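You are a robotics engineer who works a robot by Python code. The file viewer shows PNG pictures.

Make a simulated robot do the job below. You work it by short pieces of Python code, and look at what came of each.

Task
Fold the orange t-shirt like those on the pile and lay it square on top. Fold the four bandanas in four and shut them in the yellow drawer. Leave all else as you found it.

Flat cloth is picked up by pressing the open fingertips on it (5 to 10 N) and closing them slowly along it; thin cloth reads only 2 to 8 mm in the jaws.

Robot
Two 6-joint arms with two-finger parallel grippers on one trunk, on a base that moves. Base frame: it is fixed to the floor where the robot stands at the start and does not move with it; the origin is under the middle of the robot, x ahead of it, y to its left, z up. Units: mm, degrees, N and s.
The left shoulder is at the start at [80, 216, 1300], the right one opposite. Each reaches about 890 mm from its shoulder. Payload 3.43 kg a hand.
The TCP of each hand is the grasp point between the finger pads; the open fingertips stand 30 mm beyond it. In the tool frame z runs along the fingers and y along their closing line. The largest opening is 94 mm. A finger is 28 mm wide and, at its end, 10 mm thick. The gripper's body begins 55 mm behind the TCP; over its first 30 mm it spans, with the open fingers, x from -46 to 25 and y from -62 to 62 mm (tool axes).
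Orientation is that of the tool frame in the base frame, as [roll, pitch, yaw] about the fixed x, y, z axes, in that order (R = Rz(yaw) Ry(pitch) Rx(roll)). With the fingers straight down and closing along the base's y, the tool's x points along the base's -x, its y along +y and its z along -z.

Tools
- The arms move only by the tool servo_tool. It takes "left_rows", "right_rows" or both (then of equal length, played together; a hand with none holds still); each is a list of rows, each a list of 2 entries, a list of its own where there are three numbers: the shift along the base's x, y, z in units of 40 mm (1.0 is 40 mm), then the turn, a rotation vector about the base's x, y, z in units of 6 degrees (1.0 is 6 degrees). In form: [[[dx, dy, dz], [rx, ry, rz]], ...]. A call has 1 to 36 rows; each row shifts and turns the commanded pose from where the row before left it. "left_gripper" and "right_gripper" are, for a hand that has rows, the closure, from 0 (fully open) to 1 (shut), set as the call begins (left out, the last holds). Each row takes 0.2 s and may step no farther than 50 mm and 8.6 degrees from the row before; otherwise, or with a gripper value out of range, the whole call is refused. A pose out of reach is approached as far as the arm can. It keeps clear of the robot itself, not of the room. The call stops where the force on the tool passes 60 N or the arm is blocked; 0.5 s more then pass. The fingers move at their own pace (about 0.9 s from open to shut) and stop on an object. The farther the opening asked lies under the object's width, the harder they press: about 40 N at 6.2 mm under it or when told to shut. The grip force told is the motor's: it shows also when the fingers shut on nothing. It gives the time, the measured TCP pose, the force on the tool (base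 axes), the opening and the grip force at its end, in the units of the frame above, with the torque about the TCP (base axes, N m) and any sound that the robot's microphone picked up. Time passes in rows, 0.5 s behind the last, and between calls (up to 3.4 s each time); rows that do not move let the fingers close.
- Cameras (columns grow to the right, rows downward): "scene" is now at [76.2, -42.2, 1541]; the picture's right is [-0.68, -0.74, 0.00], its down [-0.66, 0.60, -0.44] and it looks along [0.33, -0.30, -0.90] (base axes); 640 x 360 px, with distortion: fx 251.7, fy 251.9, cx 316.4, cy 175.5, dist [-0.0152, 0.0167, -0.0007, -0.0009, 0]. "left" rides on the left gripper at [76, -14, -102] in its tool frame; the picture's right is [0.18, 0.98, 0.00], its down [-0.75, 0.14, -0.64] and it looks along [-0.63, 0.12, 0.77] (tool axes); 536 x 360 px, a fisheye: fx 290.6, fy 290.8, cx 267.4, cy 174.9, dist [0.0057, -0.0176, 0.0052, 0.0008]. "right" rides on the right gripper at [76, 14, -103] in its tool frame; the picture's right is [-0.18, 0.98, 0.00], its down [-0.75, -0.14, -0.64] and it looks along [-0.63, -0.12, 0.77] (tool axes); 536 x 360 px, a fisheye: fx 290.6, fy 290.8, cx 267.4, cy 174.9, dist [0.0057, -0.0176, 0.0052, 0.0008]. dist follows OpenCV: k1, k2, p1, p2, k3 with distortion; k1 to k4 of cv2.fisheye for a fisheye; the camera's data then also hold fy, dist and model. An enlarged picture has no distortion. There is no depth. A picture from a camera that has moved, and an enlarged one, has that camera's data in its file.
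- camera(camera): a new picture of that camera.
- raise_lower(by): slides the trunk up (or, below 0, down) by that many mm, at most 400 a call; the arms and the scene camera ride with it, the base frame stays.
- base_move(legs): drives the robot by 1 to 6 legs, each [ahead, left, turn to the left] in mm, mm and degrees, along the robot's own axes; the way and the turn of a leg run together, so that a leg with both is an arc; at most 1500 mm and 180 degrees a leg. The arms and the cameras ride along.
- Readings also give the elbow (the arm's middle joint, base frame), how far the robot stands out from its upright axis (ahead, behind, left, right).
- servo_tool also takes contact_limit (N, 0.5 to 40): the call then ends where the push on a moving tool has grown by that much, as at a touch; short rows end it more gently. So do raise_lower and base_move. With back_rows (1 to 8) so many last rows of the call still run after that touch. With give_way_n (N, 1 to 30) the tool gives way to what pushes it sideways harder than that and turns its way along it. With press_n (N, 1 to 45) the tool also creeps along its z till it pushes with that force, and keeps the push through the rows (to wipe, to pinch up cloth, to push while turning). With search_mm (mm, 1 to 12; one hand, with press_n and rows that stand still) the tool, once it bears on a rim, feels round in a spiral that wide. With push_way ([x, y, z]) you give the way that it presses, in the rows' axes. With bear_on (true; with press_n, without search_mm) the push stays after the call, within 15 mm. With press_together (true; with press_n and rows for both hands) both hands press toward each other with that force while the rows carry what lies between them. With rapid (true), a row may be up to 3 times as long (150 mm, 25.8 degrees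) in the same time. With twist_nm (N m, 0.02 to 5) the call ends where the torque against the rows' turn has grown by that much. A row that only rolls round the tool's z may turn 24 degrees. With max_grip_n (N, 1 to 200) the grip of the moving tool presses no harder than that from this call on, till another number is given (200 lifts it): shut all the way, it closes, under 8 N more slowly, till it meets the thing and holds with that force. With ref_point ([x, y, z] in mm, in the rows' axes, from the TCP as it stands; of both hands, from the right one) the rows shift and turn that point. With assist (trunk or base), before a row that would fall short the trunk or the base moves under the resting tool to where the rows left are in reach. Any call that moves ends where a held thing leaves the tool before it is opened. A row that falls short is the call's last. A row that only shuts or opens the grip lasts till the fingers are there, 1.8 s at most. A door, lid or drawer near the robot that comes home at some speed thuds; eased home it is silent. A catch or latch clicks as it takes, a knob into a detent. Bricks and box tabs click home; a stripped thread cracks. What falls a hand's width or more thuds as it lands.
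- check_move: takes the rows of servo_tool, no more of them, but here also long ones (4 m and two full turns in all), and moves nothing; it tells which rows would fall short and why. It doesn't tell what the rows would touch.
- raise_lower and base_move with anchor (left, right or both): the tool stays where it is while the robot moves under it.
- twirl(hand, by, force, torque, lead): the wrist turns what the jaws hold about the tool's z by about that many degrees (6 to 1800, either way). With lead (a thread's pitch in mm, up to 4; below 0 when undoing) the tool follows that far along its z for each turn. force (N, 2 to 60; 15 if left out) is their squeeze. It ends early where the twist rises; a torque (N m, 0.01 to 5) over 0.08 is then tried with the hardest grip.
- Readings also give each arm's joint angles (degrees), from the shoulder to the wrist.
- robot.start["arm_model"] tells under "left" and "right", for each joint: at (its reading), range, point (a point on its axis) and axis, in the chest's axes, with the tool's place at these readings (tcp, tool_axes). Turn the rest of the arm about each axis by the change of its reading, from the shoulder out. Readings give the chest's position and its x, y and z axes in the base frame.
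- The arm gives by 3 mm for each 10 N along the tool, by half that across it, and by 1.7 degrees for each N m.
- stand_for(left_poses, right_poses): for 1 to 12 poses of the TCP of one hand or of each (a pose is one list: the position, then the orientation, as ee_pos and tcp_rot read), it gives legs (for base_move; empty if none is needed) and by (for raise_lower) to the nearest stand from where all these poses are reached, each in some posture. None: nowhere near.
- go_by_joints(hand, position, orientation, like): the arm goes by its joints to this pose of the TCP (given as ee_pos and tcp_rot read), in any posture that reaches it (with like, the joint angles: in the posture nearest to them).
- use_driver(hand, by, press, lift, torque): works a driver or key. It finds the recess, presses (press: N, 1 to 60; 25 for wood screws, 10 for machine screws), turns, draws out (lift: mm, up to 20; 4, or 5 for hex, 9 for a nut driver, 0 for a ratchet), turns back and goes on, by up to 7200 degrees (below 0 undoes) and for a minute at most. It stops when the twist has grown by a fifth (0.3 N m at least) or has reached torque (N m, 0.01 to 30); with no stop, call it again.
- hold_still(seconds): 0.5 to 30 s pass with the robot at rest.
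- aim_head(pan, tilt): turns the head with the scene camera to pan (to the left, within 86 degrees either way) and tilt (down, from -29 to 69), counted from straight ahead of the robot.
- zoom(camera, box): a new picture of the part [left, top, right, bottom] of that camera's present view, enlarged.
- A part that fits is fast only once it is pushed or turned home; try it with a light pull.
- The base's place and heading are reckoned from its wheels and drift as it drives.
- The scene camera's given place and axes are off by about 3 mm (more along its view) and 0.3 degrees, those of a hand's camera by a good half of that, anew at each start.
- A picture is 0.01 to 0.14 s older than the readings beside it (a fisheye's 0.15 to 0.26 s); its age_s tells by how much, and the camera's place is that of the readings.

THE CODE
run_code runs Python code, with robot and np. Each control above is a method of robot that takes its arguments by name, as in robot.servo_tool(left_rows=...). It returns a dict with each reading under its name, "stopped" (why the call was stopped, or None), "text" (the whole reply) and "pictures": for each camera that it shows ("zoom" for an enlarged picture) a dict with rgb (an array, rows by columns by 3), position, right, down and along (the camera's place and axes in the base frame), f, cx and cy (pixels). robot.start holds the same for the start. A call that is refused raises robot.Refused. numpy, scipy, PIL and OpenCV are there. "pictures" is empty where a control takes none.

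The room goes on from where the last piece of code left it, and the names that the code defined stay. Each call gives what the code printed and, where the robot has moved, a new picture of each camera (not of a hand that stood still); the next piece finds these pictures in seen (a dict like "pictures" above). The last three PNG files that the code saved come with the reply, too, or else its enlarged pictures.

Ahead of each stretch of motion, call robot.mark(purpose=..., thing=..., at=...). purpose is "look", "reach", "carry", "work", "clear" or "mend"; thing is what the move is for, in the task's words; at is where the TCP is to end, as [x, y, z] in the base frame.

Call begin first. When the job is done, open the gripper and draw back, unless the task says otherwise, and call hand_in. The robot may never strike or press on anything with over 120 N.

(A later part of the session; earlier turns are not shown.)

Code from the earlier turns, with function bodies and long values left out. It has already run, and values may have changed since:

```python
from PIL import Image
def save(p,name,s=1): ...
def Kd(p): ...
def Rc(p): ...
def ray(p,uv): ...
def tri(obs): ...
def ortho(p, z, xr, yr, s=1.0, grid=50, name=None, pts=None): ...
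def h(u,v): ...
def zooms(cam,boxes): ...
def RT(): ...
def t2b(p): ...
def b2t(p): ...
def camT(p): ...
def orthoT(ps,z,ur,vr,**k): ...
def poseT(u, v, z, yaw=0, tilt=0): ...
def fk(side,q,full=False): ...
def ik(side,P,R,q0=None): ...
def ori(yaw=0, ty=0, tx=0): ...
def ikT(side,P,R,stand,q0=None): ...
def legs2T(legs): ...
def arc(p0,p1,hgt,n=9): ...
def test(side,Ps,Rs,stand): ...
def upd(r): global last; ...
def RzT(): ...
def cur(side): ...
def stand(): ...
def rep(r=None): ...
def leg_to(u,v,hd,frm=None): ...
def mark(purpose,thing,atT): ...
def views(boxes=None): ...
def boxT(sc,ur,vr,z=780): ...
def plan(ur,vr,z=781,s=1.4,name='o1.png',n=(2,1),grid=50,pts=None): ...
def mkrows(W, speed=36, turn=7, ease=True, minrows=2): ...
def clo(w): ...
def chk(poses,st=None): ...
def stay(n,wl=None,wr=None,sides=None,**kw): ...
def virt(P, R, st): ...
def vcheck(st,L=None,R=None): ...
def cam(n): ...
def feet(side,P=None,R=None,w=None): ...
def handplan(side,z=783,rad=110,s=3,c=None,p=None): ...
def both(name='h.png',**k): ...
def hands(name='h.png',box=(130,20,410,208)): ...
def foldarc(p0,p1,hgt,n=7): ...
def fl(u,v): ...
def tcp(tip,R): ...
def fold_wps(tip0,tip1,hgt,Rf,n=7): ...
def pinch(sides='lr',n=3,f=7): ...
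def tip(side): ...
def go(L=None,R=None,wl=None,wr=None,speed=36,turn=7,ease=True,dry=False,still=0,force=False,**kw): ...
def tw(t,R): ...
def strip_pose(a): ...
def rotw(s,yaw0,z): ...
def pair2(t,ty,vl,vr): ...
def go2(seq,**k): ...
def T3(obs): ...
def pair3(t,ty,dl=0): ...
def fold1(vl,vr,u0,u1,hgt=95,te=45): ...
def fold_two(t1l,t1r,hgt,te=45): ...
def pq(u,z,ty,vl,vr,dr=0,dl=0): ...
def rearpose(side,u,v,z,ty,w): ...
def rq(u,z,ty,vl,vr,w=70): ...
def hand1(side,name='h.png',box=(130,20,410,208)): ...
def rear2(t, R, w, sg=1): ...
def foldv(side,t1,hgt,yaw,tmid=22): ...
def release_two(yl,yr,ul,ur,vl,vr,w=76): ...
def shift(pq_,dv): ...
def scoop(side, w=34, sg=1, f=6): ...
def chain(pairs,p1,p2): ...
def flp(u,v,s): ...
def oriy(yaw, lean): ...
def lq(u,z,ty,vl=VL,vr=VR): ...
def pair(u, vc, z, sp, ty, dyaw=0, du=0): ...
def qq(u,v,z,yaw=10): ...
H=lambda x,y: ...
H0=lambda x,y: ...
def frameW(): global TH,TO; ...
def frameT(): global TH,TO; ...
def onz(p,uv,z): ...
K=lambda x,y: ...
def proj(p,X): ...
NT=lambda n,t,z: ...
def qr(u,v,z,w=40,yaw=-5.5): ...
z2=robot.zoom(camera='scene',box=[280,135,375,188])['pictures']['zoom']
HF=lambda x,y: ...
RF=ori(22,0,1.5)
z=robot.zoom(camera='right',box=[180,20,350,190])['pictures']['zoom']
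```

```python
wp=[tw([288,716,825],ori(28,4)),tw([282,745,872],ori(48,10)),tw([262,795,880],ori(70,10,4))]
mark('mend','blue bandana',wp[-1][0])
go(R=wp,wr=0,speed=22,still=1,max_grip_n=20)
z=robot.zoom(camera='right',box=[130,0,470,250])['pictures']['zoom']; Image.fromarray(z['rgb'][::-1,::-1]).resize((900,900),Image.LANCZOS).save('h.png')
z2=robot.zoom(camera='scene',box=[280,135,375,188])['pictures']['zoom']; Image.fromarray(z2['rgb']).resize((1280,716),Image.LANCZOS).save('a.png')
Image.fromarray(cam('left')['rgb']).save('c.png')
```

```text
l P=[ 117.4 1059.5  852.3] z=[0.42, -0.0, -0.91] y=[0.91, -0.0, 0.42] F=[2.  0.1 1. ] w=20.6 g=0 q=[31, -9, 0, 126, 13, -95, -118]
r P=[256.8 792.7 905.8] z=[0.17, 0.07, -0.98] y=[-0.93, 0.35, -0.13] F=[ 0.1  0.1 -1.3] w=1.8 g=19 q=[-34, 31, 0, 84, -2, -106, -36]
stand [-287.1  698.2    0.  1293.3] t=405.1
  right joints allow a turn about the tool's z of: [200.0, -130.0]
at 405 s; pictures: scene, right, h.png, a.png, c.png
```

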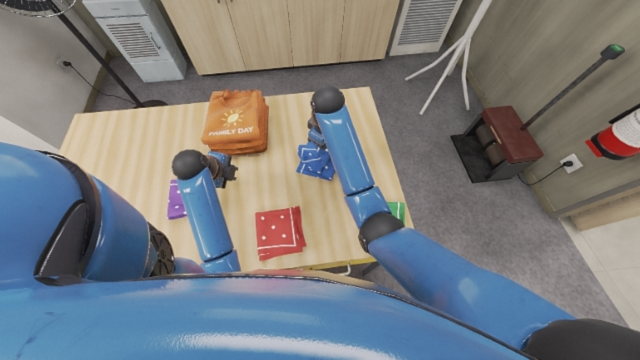

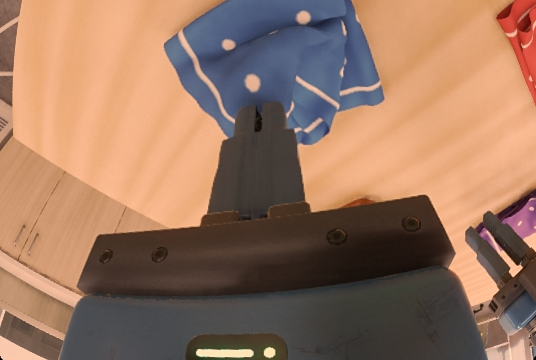

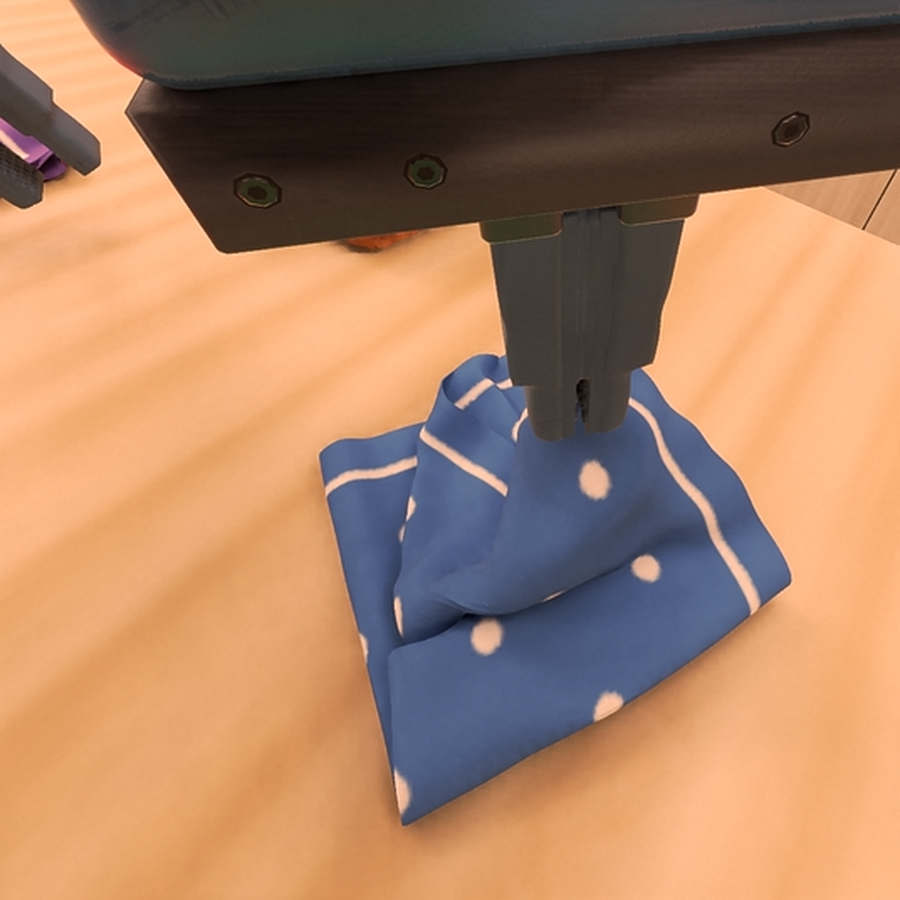

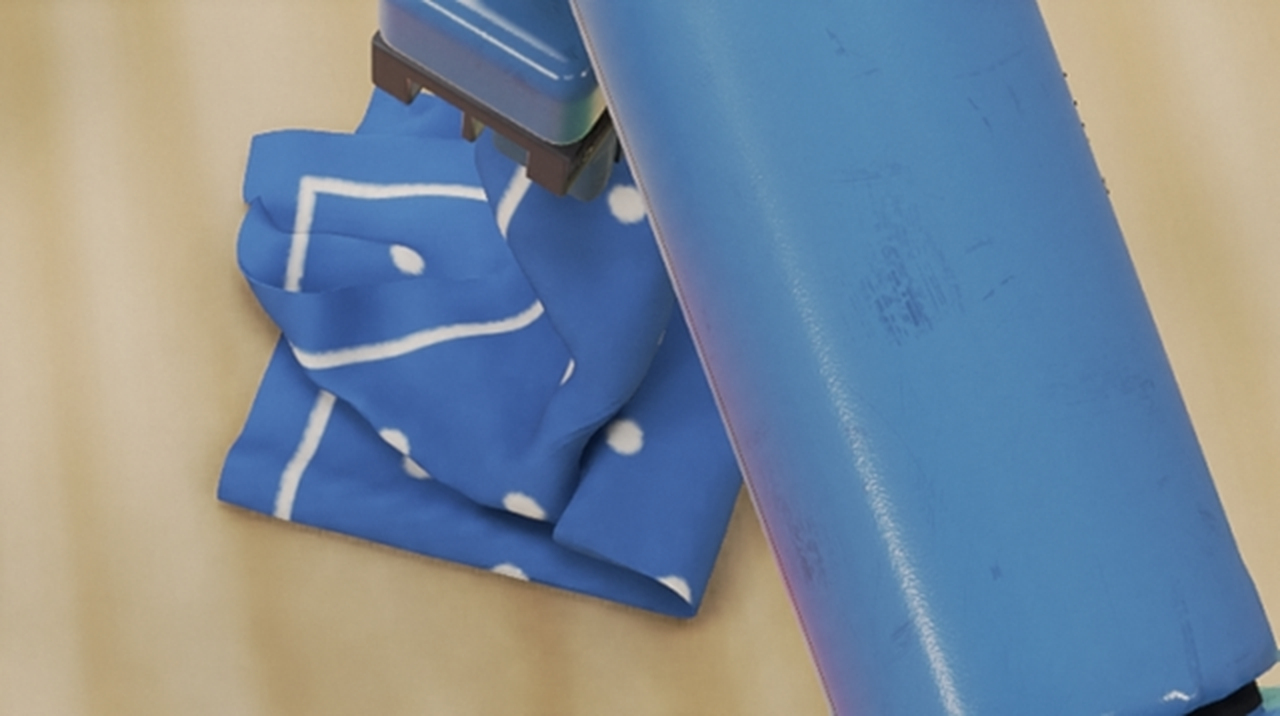

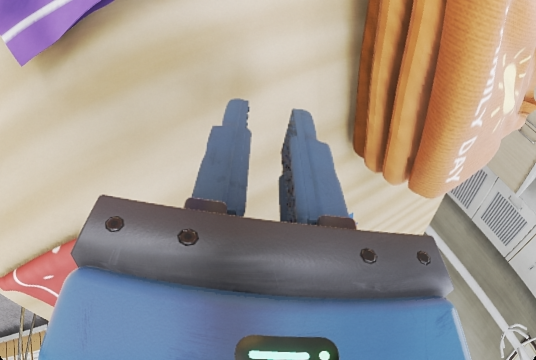

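```python
Rw=[tw([285,765,872],ori(62,8,12)),tw([298,742,862],ori(58,6,22))]
Lw=[tw([200,930,865],ori(-85,16,-4)),tw([252,828,835],ori(-80,5,-8))]
mark('mend','blue bandana',Lw[-1][0])
go(L=Lw,R=Rw,wl=30,speed=32,turn=7,still=1)
zl=robot.zoom(camera='left',box=[140,0,400,240])['pictures']['zoom']; Image.fromarray(zl['rgb'][::-1,::-1]).resize((1072,1072),Image.LANCZOS).save('c.png')
z=robot.zoom(camera='right',box=[200,20,460,250])['pictures']['zoom']; Image.fromarray(z['rgb'][::-1,::-1]).resize((1072,1072),Image.LANCZOS).save('h.png')
z2=robot.zoom(camera='scene',box=[280,135,375,188])['pictures']['zoom']; Image.fromarray(z2['rgb']).resize((1280,716),Image.LANCZOS).save('a.png')
```

```text
l P=[249.5 831.8 863.9] z=[0.09, -0.13, -0.99] y=[0.98, 0.19, 0.07] F=[ 0.6 -0.2  0. ] w=29.8 g=0 q=[-7, 17, 0, 100, 7, -110, -69]
r P=[295.3 730.5 889.9] z=[0.11, 0.37, -0.92] y=[-0.84, 0.53, 0.11] F=[0.  1.  0.4] w=1.8 g=18 q=[-20, 28, 0, 85, 18, -98, -32]
stand [-286.8  697.9    0.  1293.3] t=407.5
  left joints allow a turn about the tool's z of: [100.0, -240.0] | right joints allow a turn about the tool's z of: [200.0, -140.0]
at 408 s; pictures: scene, right, left, c.png, h.png, a.png
```

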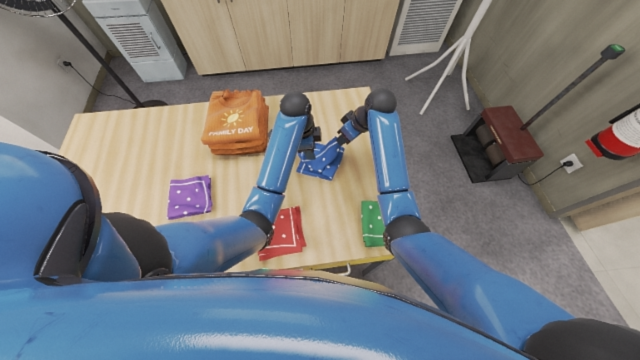

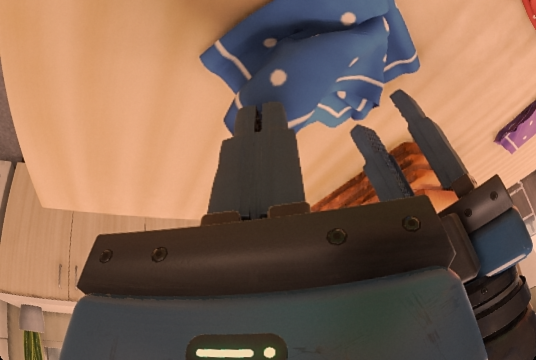

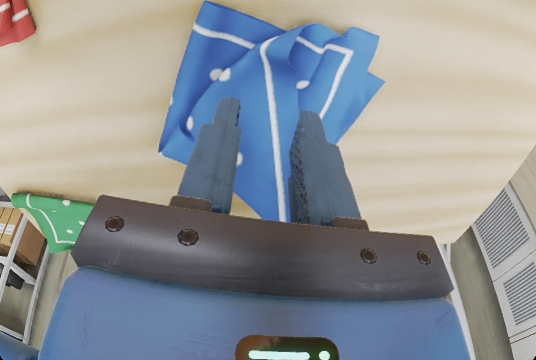

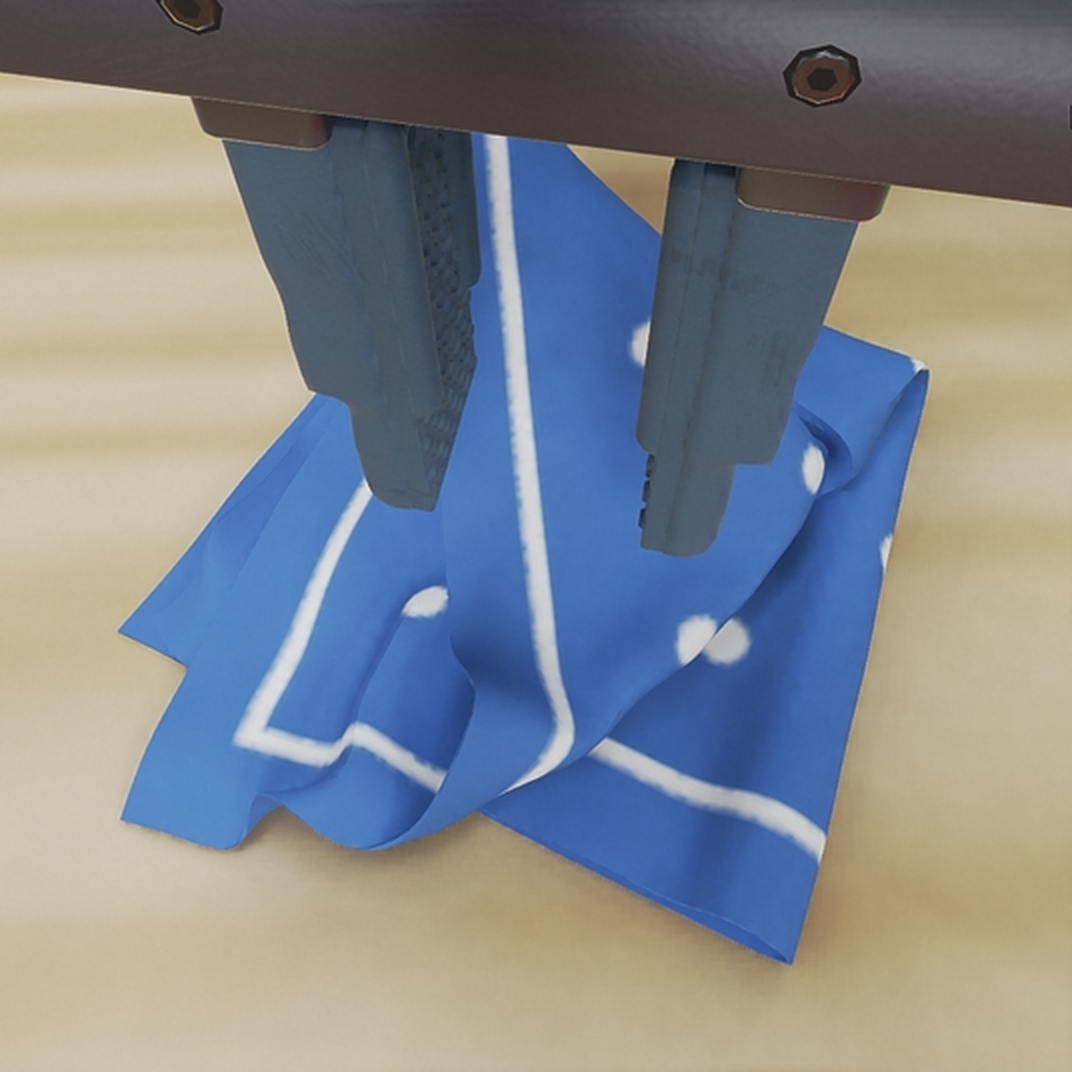

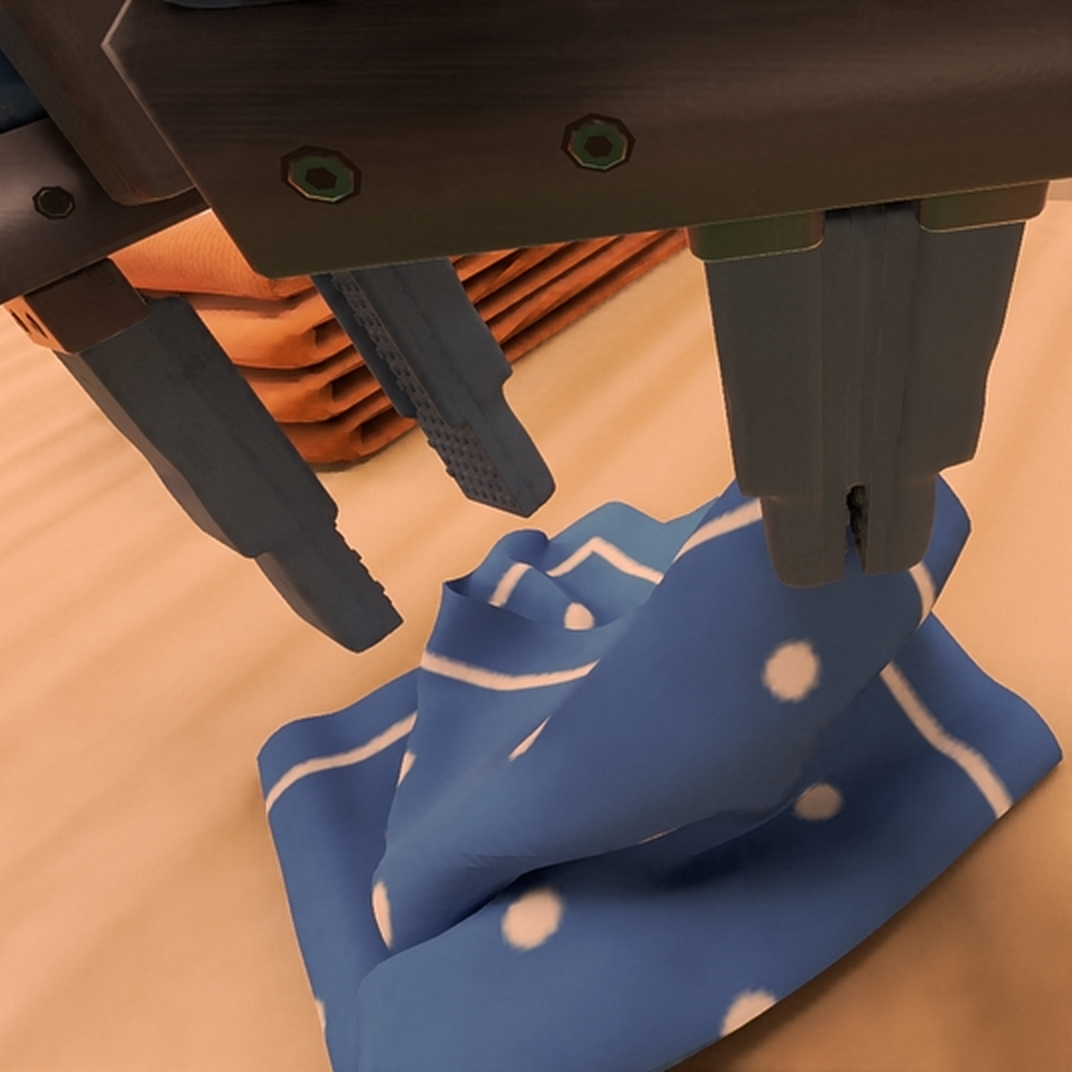

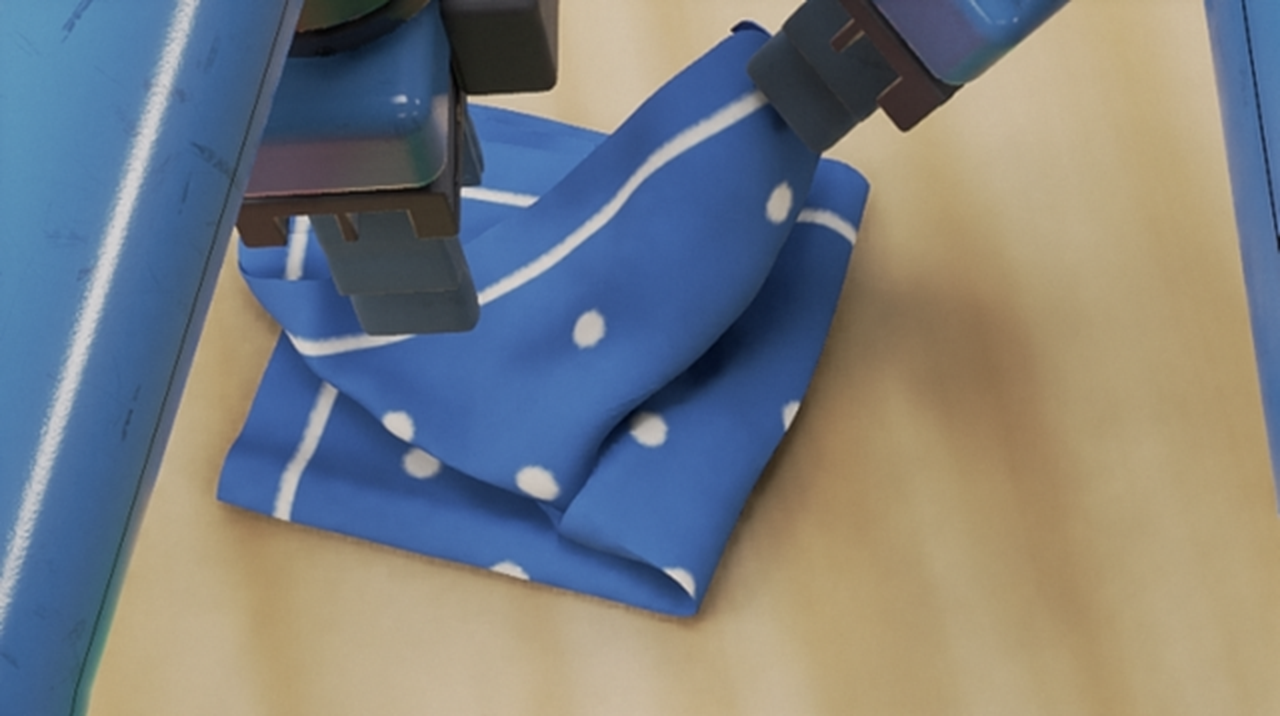

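```python
T3([(z2,H(399,425)),(zl,HF(697,640))]); T3([(z2,H(589,329)),(zl,HF(645,345))]); T3([(z2,H(537,483)),(zl,HF(815,468))])
def curve(pa,ptsa,pb,polyb):
    pb_=np.array(polyb,float); dense=np.concatenate([np.linspace(pb_[i],pb_[i+1],30) for i in range(len(pb_)-1)])
    for a in ptsa:
        res=[(tri([(pa,a),(pb,tuple(b))])) for b in dense]; k=int(np.argmin([np.linalg.norm(np.cross(ray(pa,a)[0],X-pa['position'])) for X,e in res])); print(np.round(a),b2t(res[k][0]).round(1),res[k][1])
print('white'); curve(z2,[H(*p) for p in[(310,349),(360,343),(410,334),(485,298),(540,266),(600,220)]],zl,[HF(*p) for p in[(560,760),(565,725),(548,660),(533,540),(520,430),(510,320),(497,140)]])
print('hem'); curve(z2,[H(*p) for p in[(290,280),(325,279),(470,243),(535,205),(600,143)]],zl,[HF(*p) for p in[(400,845),(445,785),(475,690),(452,645),(443,540),(450,450),(475,330)]])
```

```text
[225.2 824.3 788.5] [0.1, 0.1]
[248.8 779.8 814.3] [1.0, 1.0]
[211.5 785.4 797.5] [0.5, 0.5]
white
[155. 174.] [241.3 851.4 790.5] [0.0, 0.0]
[180. 171.] [247.6 839.7 787.6] [0.1, 0.1]
[205. 167.] [254.3 828.1 785.1] [0.1, 0.1]
[242. 149.] [264.  810.2 793.3] [0.1, 0.1]
[270. 133.] [271.  797.3 802. ] [0.1, 0.1]
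[300. 110.] [277.9 783.2 818.1] [0.2, 0.2]
hem
[145. 140.] [255.4 859.7 799.1] [0.0, 0.0]
[162. 139.] [257.3 850.8 799.6] [0.0, 0.0]
[235. 121.] [279.1 817.4 794.5] [0.0, 0.0]
[267. 102.] [280.2 800.6 815.8] [0.0, 0.0]
[300.  71.] [289.6 788.  821.2] [7.6, 7.6]
at 408 s; pictures: none, as the robot has not moved
```

```python
Rw=[tw([300,738,860],ori(78,4,28)),tw([300,738,860],ori(80,4,29))]
Lw=[tw([252.4,822.3,812],ori(-67,0,-3)),tw([252.4,822.3,785],ori(-65))]
go(L=Lw,R=Rw,wl=22,speed=18,turn=6,max_grip_n=20)
zl=robot.zoom(camera='left',box=[180,20,360,200])['pictures']['zoom']; Image.fromarray(zl['rgb'][::-1,::-1]).resize((900,900),Image.LANCZOS).save('c.png')
```

```text
l P=[252.2 822.8 815.8] z=[-0.0, -0.0, -1.0] y=[0.91, 0.42, -0.0] F=[ 0.6  0.8 -0.4] w=21.6 g=0 q=[-11, 19, 0, 88, 0, -107, -54]
r P=[297.2 723.4 886.2] z=[0.07, 0.48, -0.87] y=[-0.98, 0.19, 0.03] F=[-1.2  1.1 -1. ] w=1.8 g=18 q=[-16, 28, 0, 83, 27, -97, -56]
stand [-287.1  698.1    0.  1293.3] t=409.3
  left joints allow a turn about the tool's z of: [110.0, -220.0] | right joints allow a turn about the tool's z of: [220.0, -110.0]
at 409 s; pictures: scene, right, left, c.png
```

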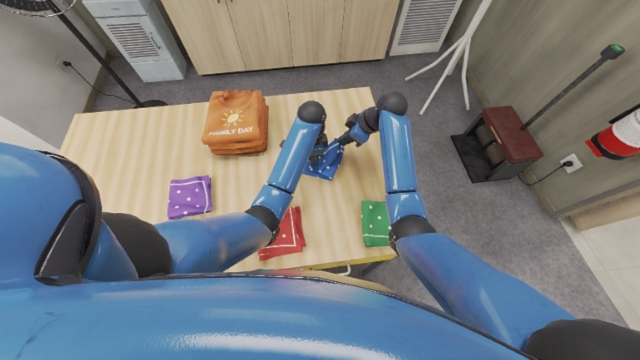

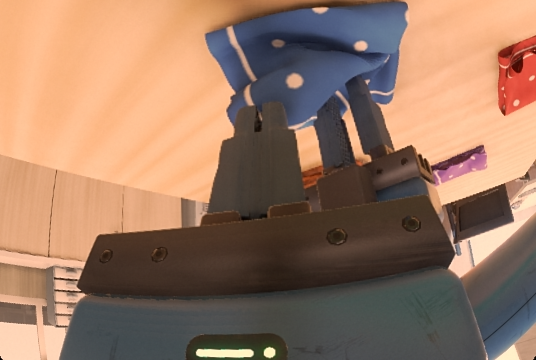

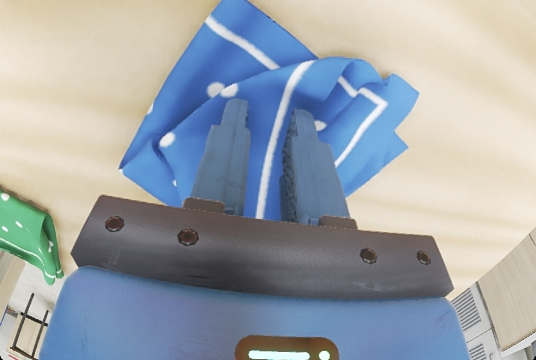

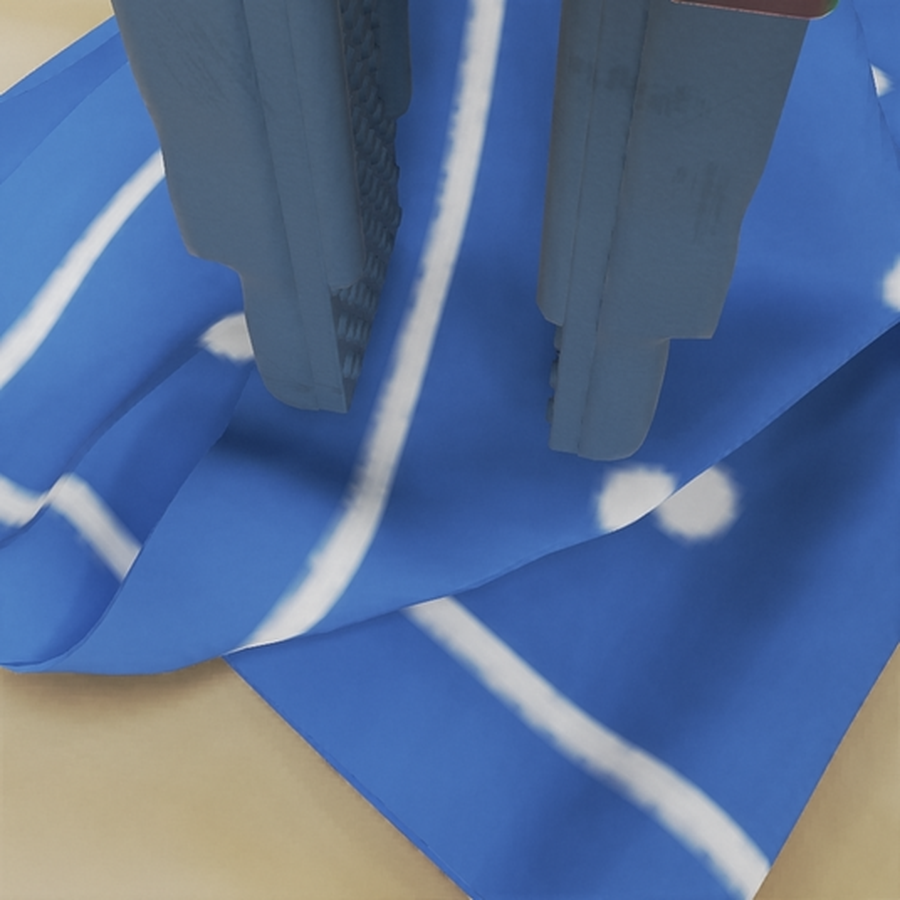

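```python
Lw=[tw([256,813,797],ori(-63)),tw([262,804,797],ori(-61)),tw([262,804,785],ori(-61))]
Rw=[None,tw([301,738,857],ori(82,4,32)),None]
go(L=Lw,R=Rw,dry=True)
go(L=Lw,R=Rw,speed=10,turn=6)
zl=robot.zoom(camera='left',box=[180,20,360,200])['pictures']['zoom']; Image.fromarray(zl['rgb'][::-1,::-1]).resize((900,900),Image.LANCZOS).save('c.png')
```

```text
N 3 model {'left': (np.float64(0.0), 1, 4, [-13.0, 19.0, 0.0, 84.0, -0.0, -108.0, -54.0], [-11.0, 22.0, 0.0, 88.0, 0.0, -106.0, -48.0]), 'right': (np.float64(0.0), 3, 4, [-16.0, 27.0, 0.0, 82.0, 27.0, -97.0, -60.0], [-15.0, 28.0, 0.0, 83.0, 30.0, -95.0, -56.0])}
every row is in reach
l P=[262.1 803.8 814.8] z=[-0.0, -0.0, -1.0] y=[0.87, 0.49, -0.0] F=[-1.8  0.3 -0.3] w=21.6 g=0 q=[-13, 21, 0, 84, 0, -106, -48]
r P=[299.3 723.  882.1] z=[0.07, 0.53, -0.85] y=[-0.99, 0.15, 0.01] F=[-0.7  0.7 -0.2] w=1.8 g=18 q=[-15, 27, 0, 82, 29, -95, -60]
stand [-287.   698.2    0.  1293.3] t=410.8
  left joints allow a turn about the tool's z of: [120.0, -220.0] | right joints allow a turn about the tool's z of: [230.0, -110.0]
at 411 s; pictures: scene, right, left, c.png
```

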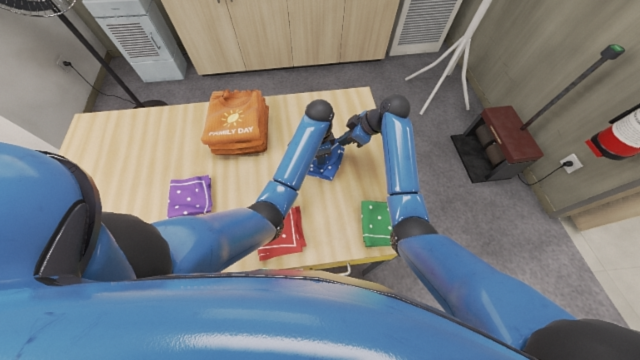

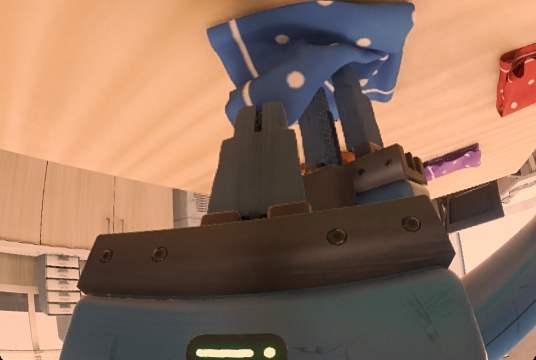

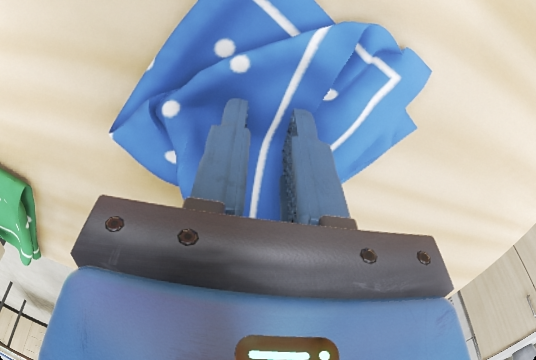

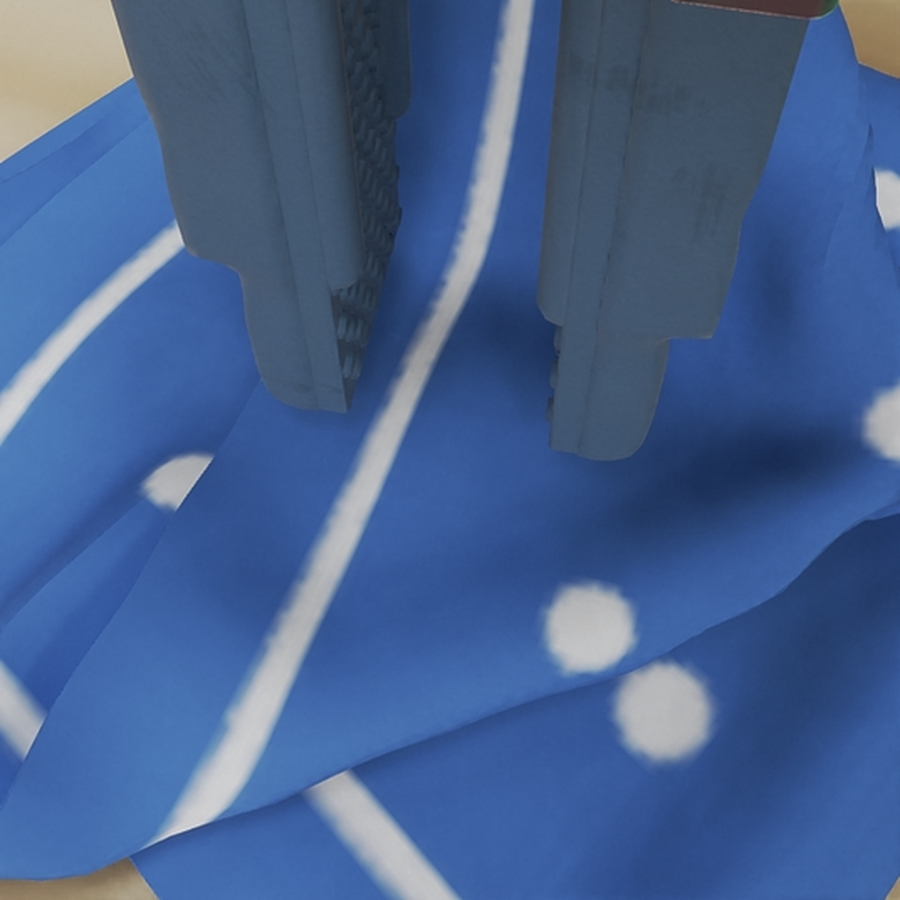

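```python
pinch('l')
zl=robot.zoom(camera='left',box=[180,20,360,200])['pictures']['zoom']; Image.fromarray(zl['rgb'][::-1,::-1]).resize((900,900),Image.LANCZOS).save('c.png')
Lw=[tw([256,808,812],ori(-58,2,-4)),tw([232,826,824],ori(-36,5,-12)),tw([210,838,812],ori(-14,8,-16)),tw([207,838,796],ori(-6,8,-16))]
Rw=[tw([298,745,860],ori(82,2,32)),tw([290,765,858],ori(82,0,30)),tw([284,783,845],ori(83,-2,28)),tw([284,786,838],ori(83,-2,28))]
go(L=Lw,R=Rw,dry=True)
```

```text
l P=[262.3 803.9 811.8] z=[0.0, -0.0, -1.0] y=[0.87, 0.49, 0.0] F=[-1.  -1.3  6.3] w=21.6 g=0 q=[-13, 21, 0, 84, 0, -105, -48]
r P=[298.6 723.2 881.7] z=[0.07, 0.52, -0.85] y=[-0.99, 0.15, 0.01] F=[-1.   1.5 -1.7] w=1.8 g=18 q=[-15, 27, 0, 82, 29, -95, -60]
stand [-287.9  698.     0.  1293.4] t=411.6
  left joints allow a turn about the tool's z of: [120.0, -220.0]
l P=[263.1 803.7 811.6] z=[0.01, -0.0, -1.0] y=[0.87, 0.48, 0.0] F=[1.  1.8 7.6] w=1.8 g=8 q=[-13, 21, 0, 84, 0, -105, -48]
r P=[298.4 722.6 882.1] z=[0.07, 0.52, -0.85] y=[-0.99, 0.15, 0.01] F=[-0.9  1.6 -2.1] w=1.8 g=19 q=[-15, 27, 0, 82, 29, -95, -60]
stand [-287.9  698.1    0.  1293.3] t=414.2
  left joints allow a turn about the tool's z of: [120.0, -220.0]
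N 10 model {'left': (np.float64(0.0), 1, 11, [-13.0, 6.0, 0.0, 84.0, 0.0, -110.0, -48.0], [-2.0, 21.0, 0.0, 107.0, 16.0, -102.0, 2.0]), 'right': (np.float64(0.0), 10, 11, [-21.0, 27.0, 0.0, 73.0, 27.0, -97.0, -60.0], [-15.0, 31.0, 0.0, 82.0, 30.0, -95.0, -57.0])}
every row is in reach
at 414 s; pictures: scene, left, c.png
```

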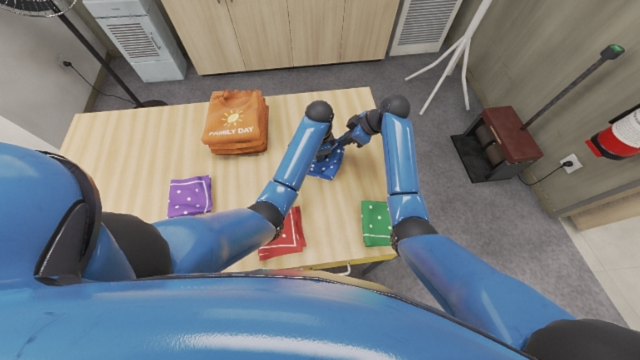

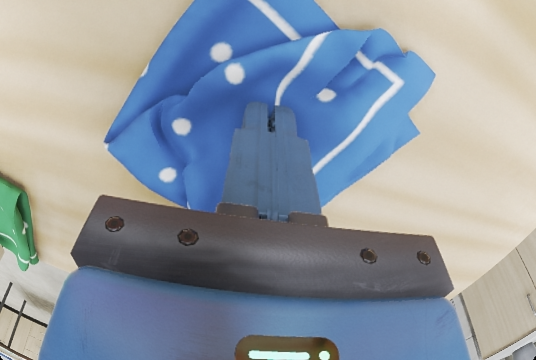

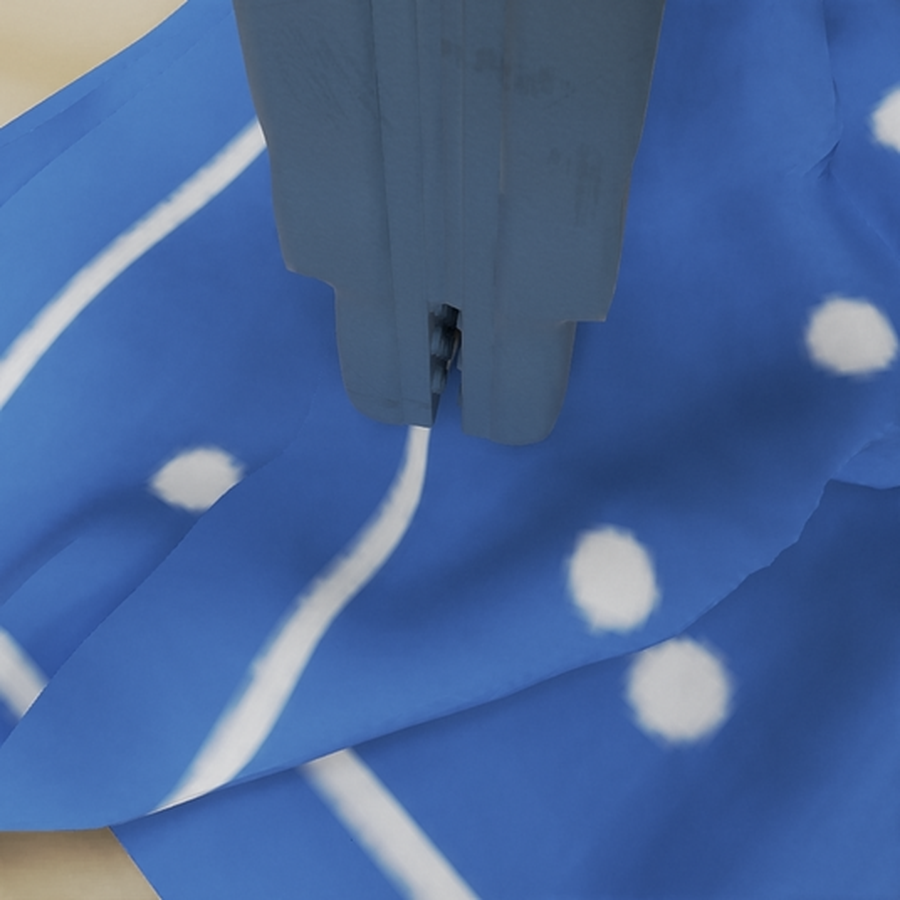

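```python
mark('mend','blue bandana',Lw[-1][0])
go(L=Lw,R=Rw,wl=0,speed=16,turn=6,still=1,max_grip_n=20)
zl=robot.zoom(camera='left',box=[110,0,400,250])['pictures']['zoom']; Image.fromarray(zl['rgb'][::-1,::-1]).resize((900,900),Image.LANCZOS).save('c.png')
z=robot.zoom(camera='right',box=[160,0,420,230])['pictures']['zoom']; Image.fromarray(z['rgb'][::-1,::-1]).resize((900,900),Image.LANCZOS).save('h.png')
z2=robot.zoom(camera='scene',box=[280,135,375,188])['pictures']['zoom']; Image.fromarray(z2['rgb']).resize((1280,716),Image.LANCZOS).save('a.png')
```

```text
l P=[202.2 846.2 820.8] z=[0.13, -0.28, -0.95] y=[0.11, 0.96, -0.26] F=[ 1.  -0.5 -1. ] w=1.8 g=19 q=[-2, 6, 0, 105, 16, -102, 1]
r P=[285.8 771.4 864.5] z=[-0.04, 0.48, -0.88] y=[-0.99, 0.09, 0.09] F=[ 0.2  0.8 -0.6] w=1.8 g=18 q=[-21, 31, 0, 73, 27, -95, -58]
stand [-287.   698.     0.  1293.3] t=417.4
  left joints allow a turn about the tool's z of: [170.0, -170.0] | right joints allow a turn about the tool's z of: [230.0, -110.0]
at 417 s; pictures: scene, right, left, c.png, h.png, a.png
```

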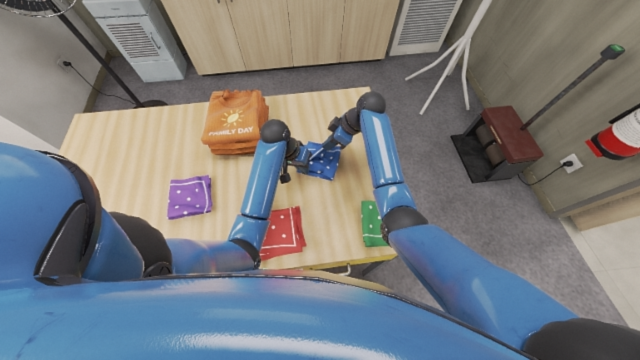

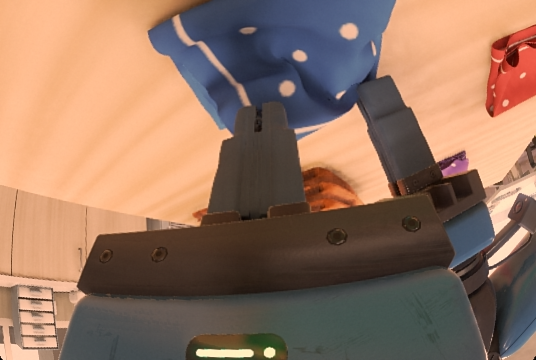

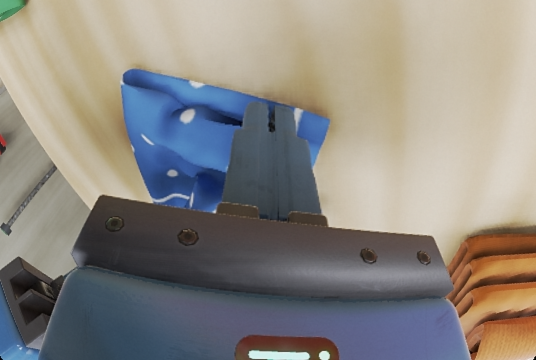

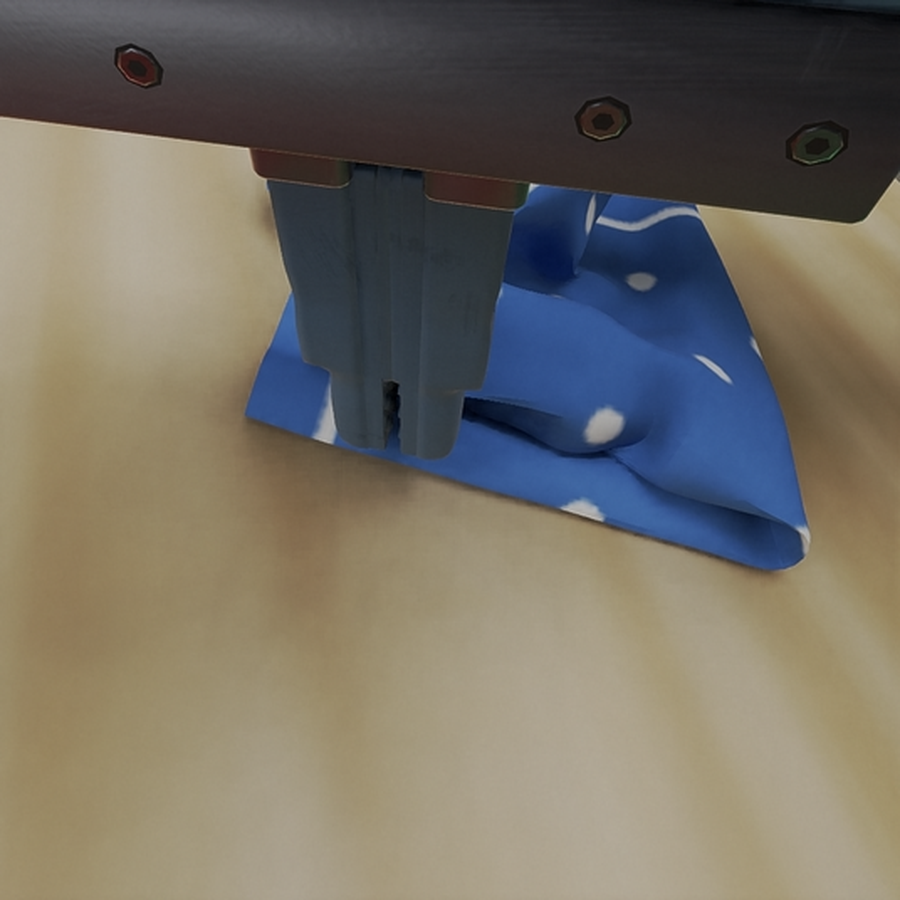

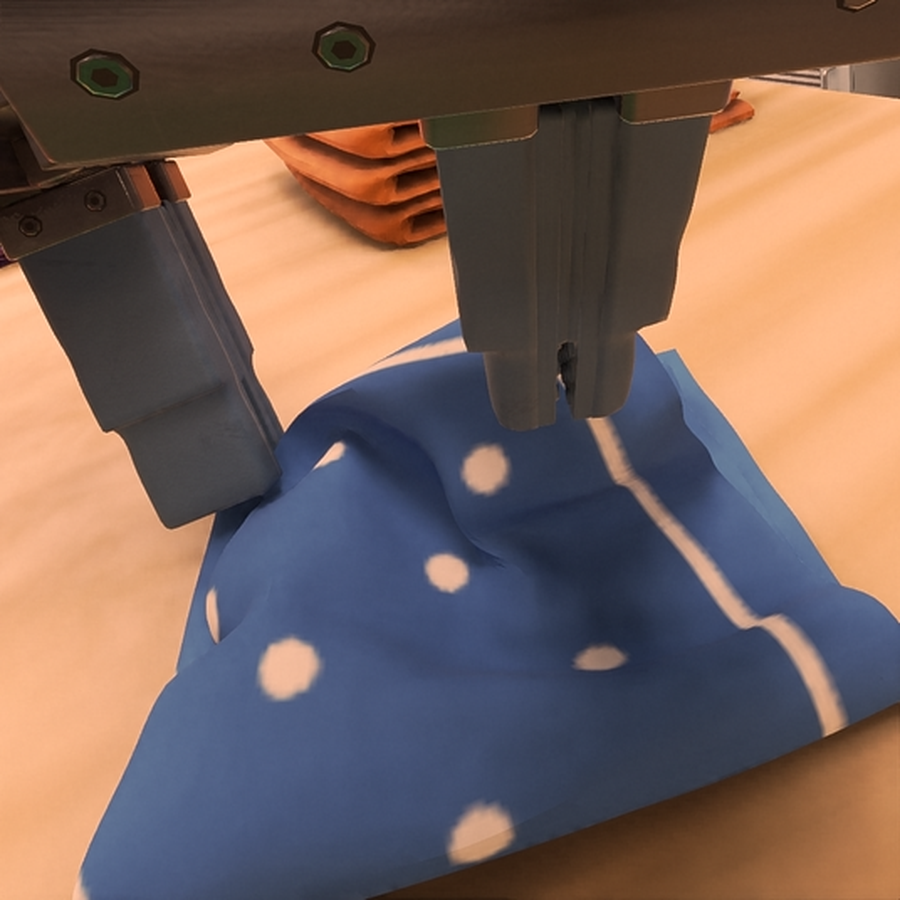

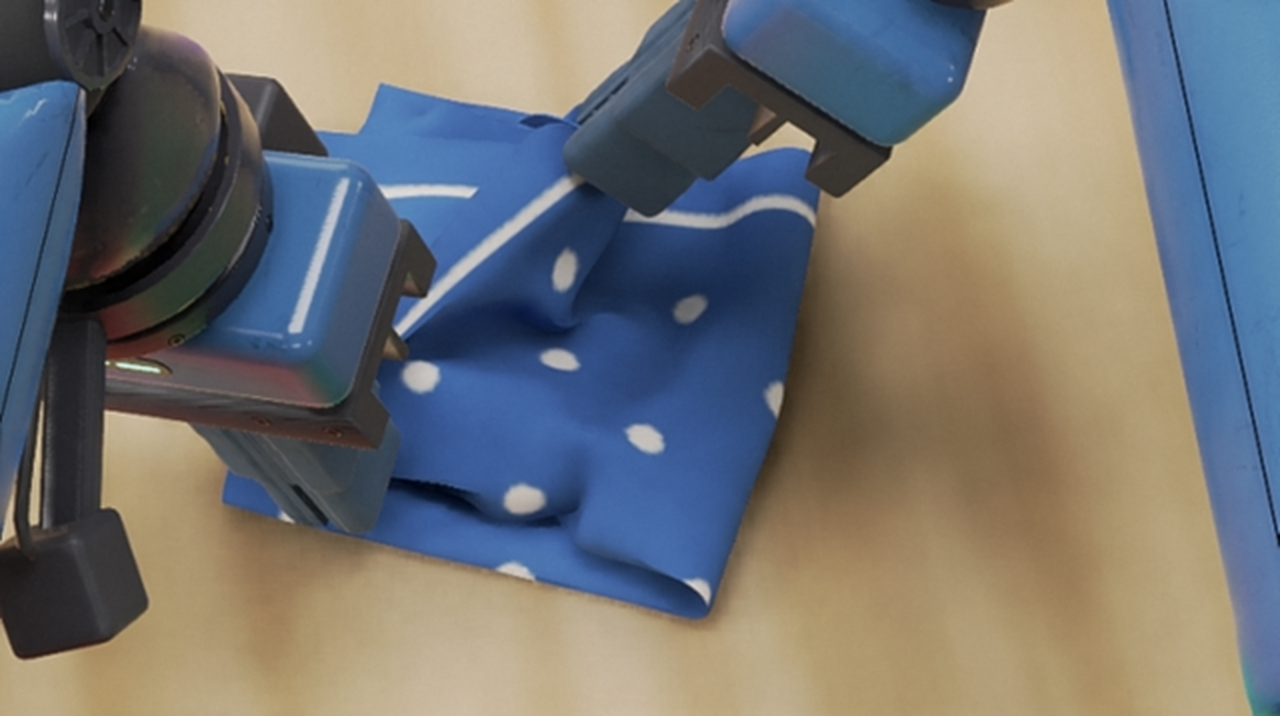

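```python
go(L=[tw([203,850,791],ori(-6,6,-10))],wl=24,speed=7,ease=False,still=1,max_grip_n=200)
Lw=[tw([198,862,815],ori(-6,8,-10)),tw([175,930,860],ori(-6,14,-6)),tw([150,1020,885],ori(-6,22,0)),tw([140,1050,890],ori(-6,24,0))]
Rw=[None,tw([290,805,830],ori(84,-1,20)),tw([298,832,808],ori(85,0,6)),tw([300,841,789],ori(85,0,0))]
mark('mend','blue bandana',Rw[-1][0])
go(L=Lw,R=Rw,speed=26,turn=6,still=1)
z=robot.zoom(camera='right',box=[150,0,460,250])['pictures']['zoom']; Image.fromarray(z['rgb'][::-1,::-1]).resize((900,900),Image.LANCZOS).save('h.png')
plan((140,380),(640,940),783,2.4,'o1.png')
```

```text
l P=[199.7 855.  820.4] z=[0.1, -0.17, -0.98] y=[0.1, 0.98, -0.16] F=[ 1.1 -1.2 -1.8] w=23.7 g=0 q=[-4, 7, 0, 105, 10, -105, 1]
r P=[286.  771.4 864.8] z=[-0.04, 0.48, -0.88] y=[-0.99, 0.09, 0.09] F=[ 0.3  0.7 -0.4] w=1.8 g=18 q=[-21, 31, 0, 73, 27, -95, -58]
stand [-287.1  698.1    0.  1293.3] t=418.5
  left joints allow a turn about the tool's z of: [170.0, -170.0]
l P=[ 127.1 1049.6  917.4] z=[0.41, -0.0, -0.91] y=[0.1, 0.99, 0.04] F=[ 1.5 -2.1  2.4] w=23.7 g=0 q=[28, -3, 0, 133, 12, -108, -29]
r P=[299.8 841.5 819.1] z=[0.0, -0.0, -1.0] y=[-1.0, 0.09, -0.0] F=[-0.3 -0.8  0.8] w=1.8 g=18 q=[-35, 53, 0, 29, 0, -82, -50]
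stand [-287.2  698.     0.  1293.3] t=421.3
  left joints allow a turn about the tool's z of: [140.0, -200.0] | right joints allow a turn about the tool's z of: [220.0, -120.0]
at 421 s; pictures: scene, right, left, h.png, o1.png
```

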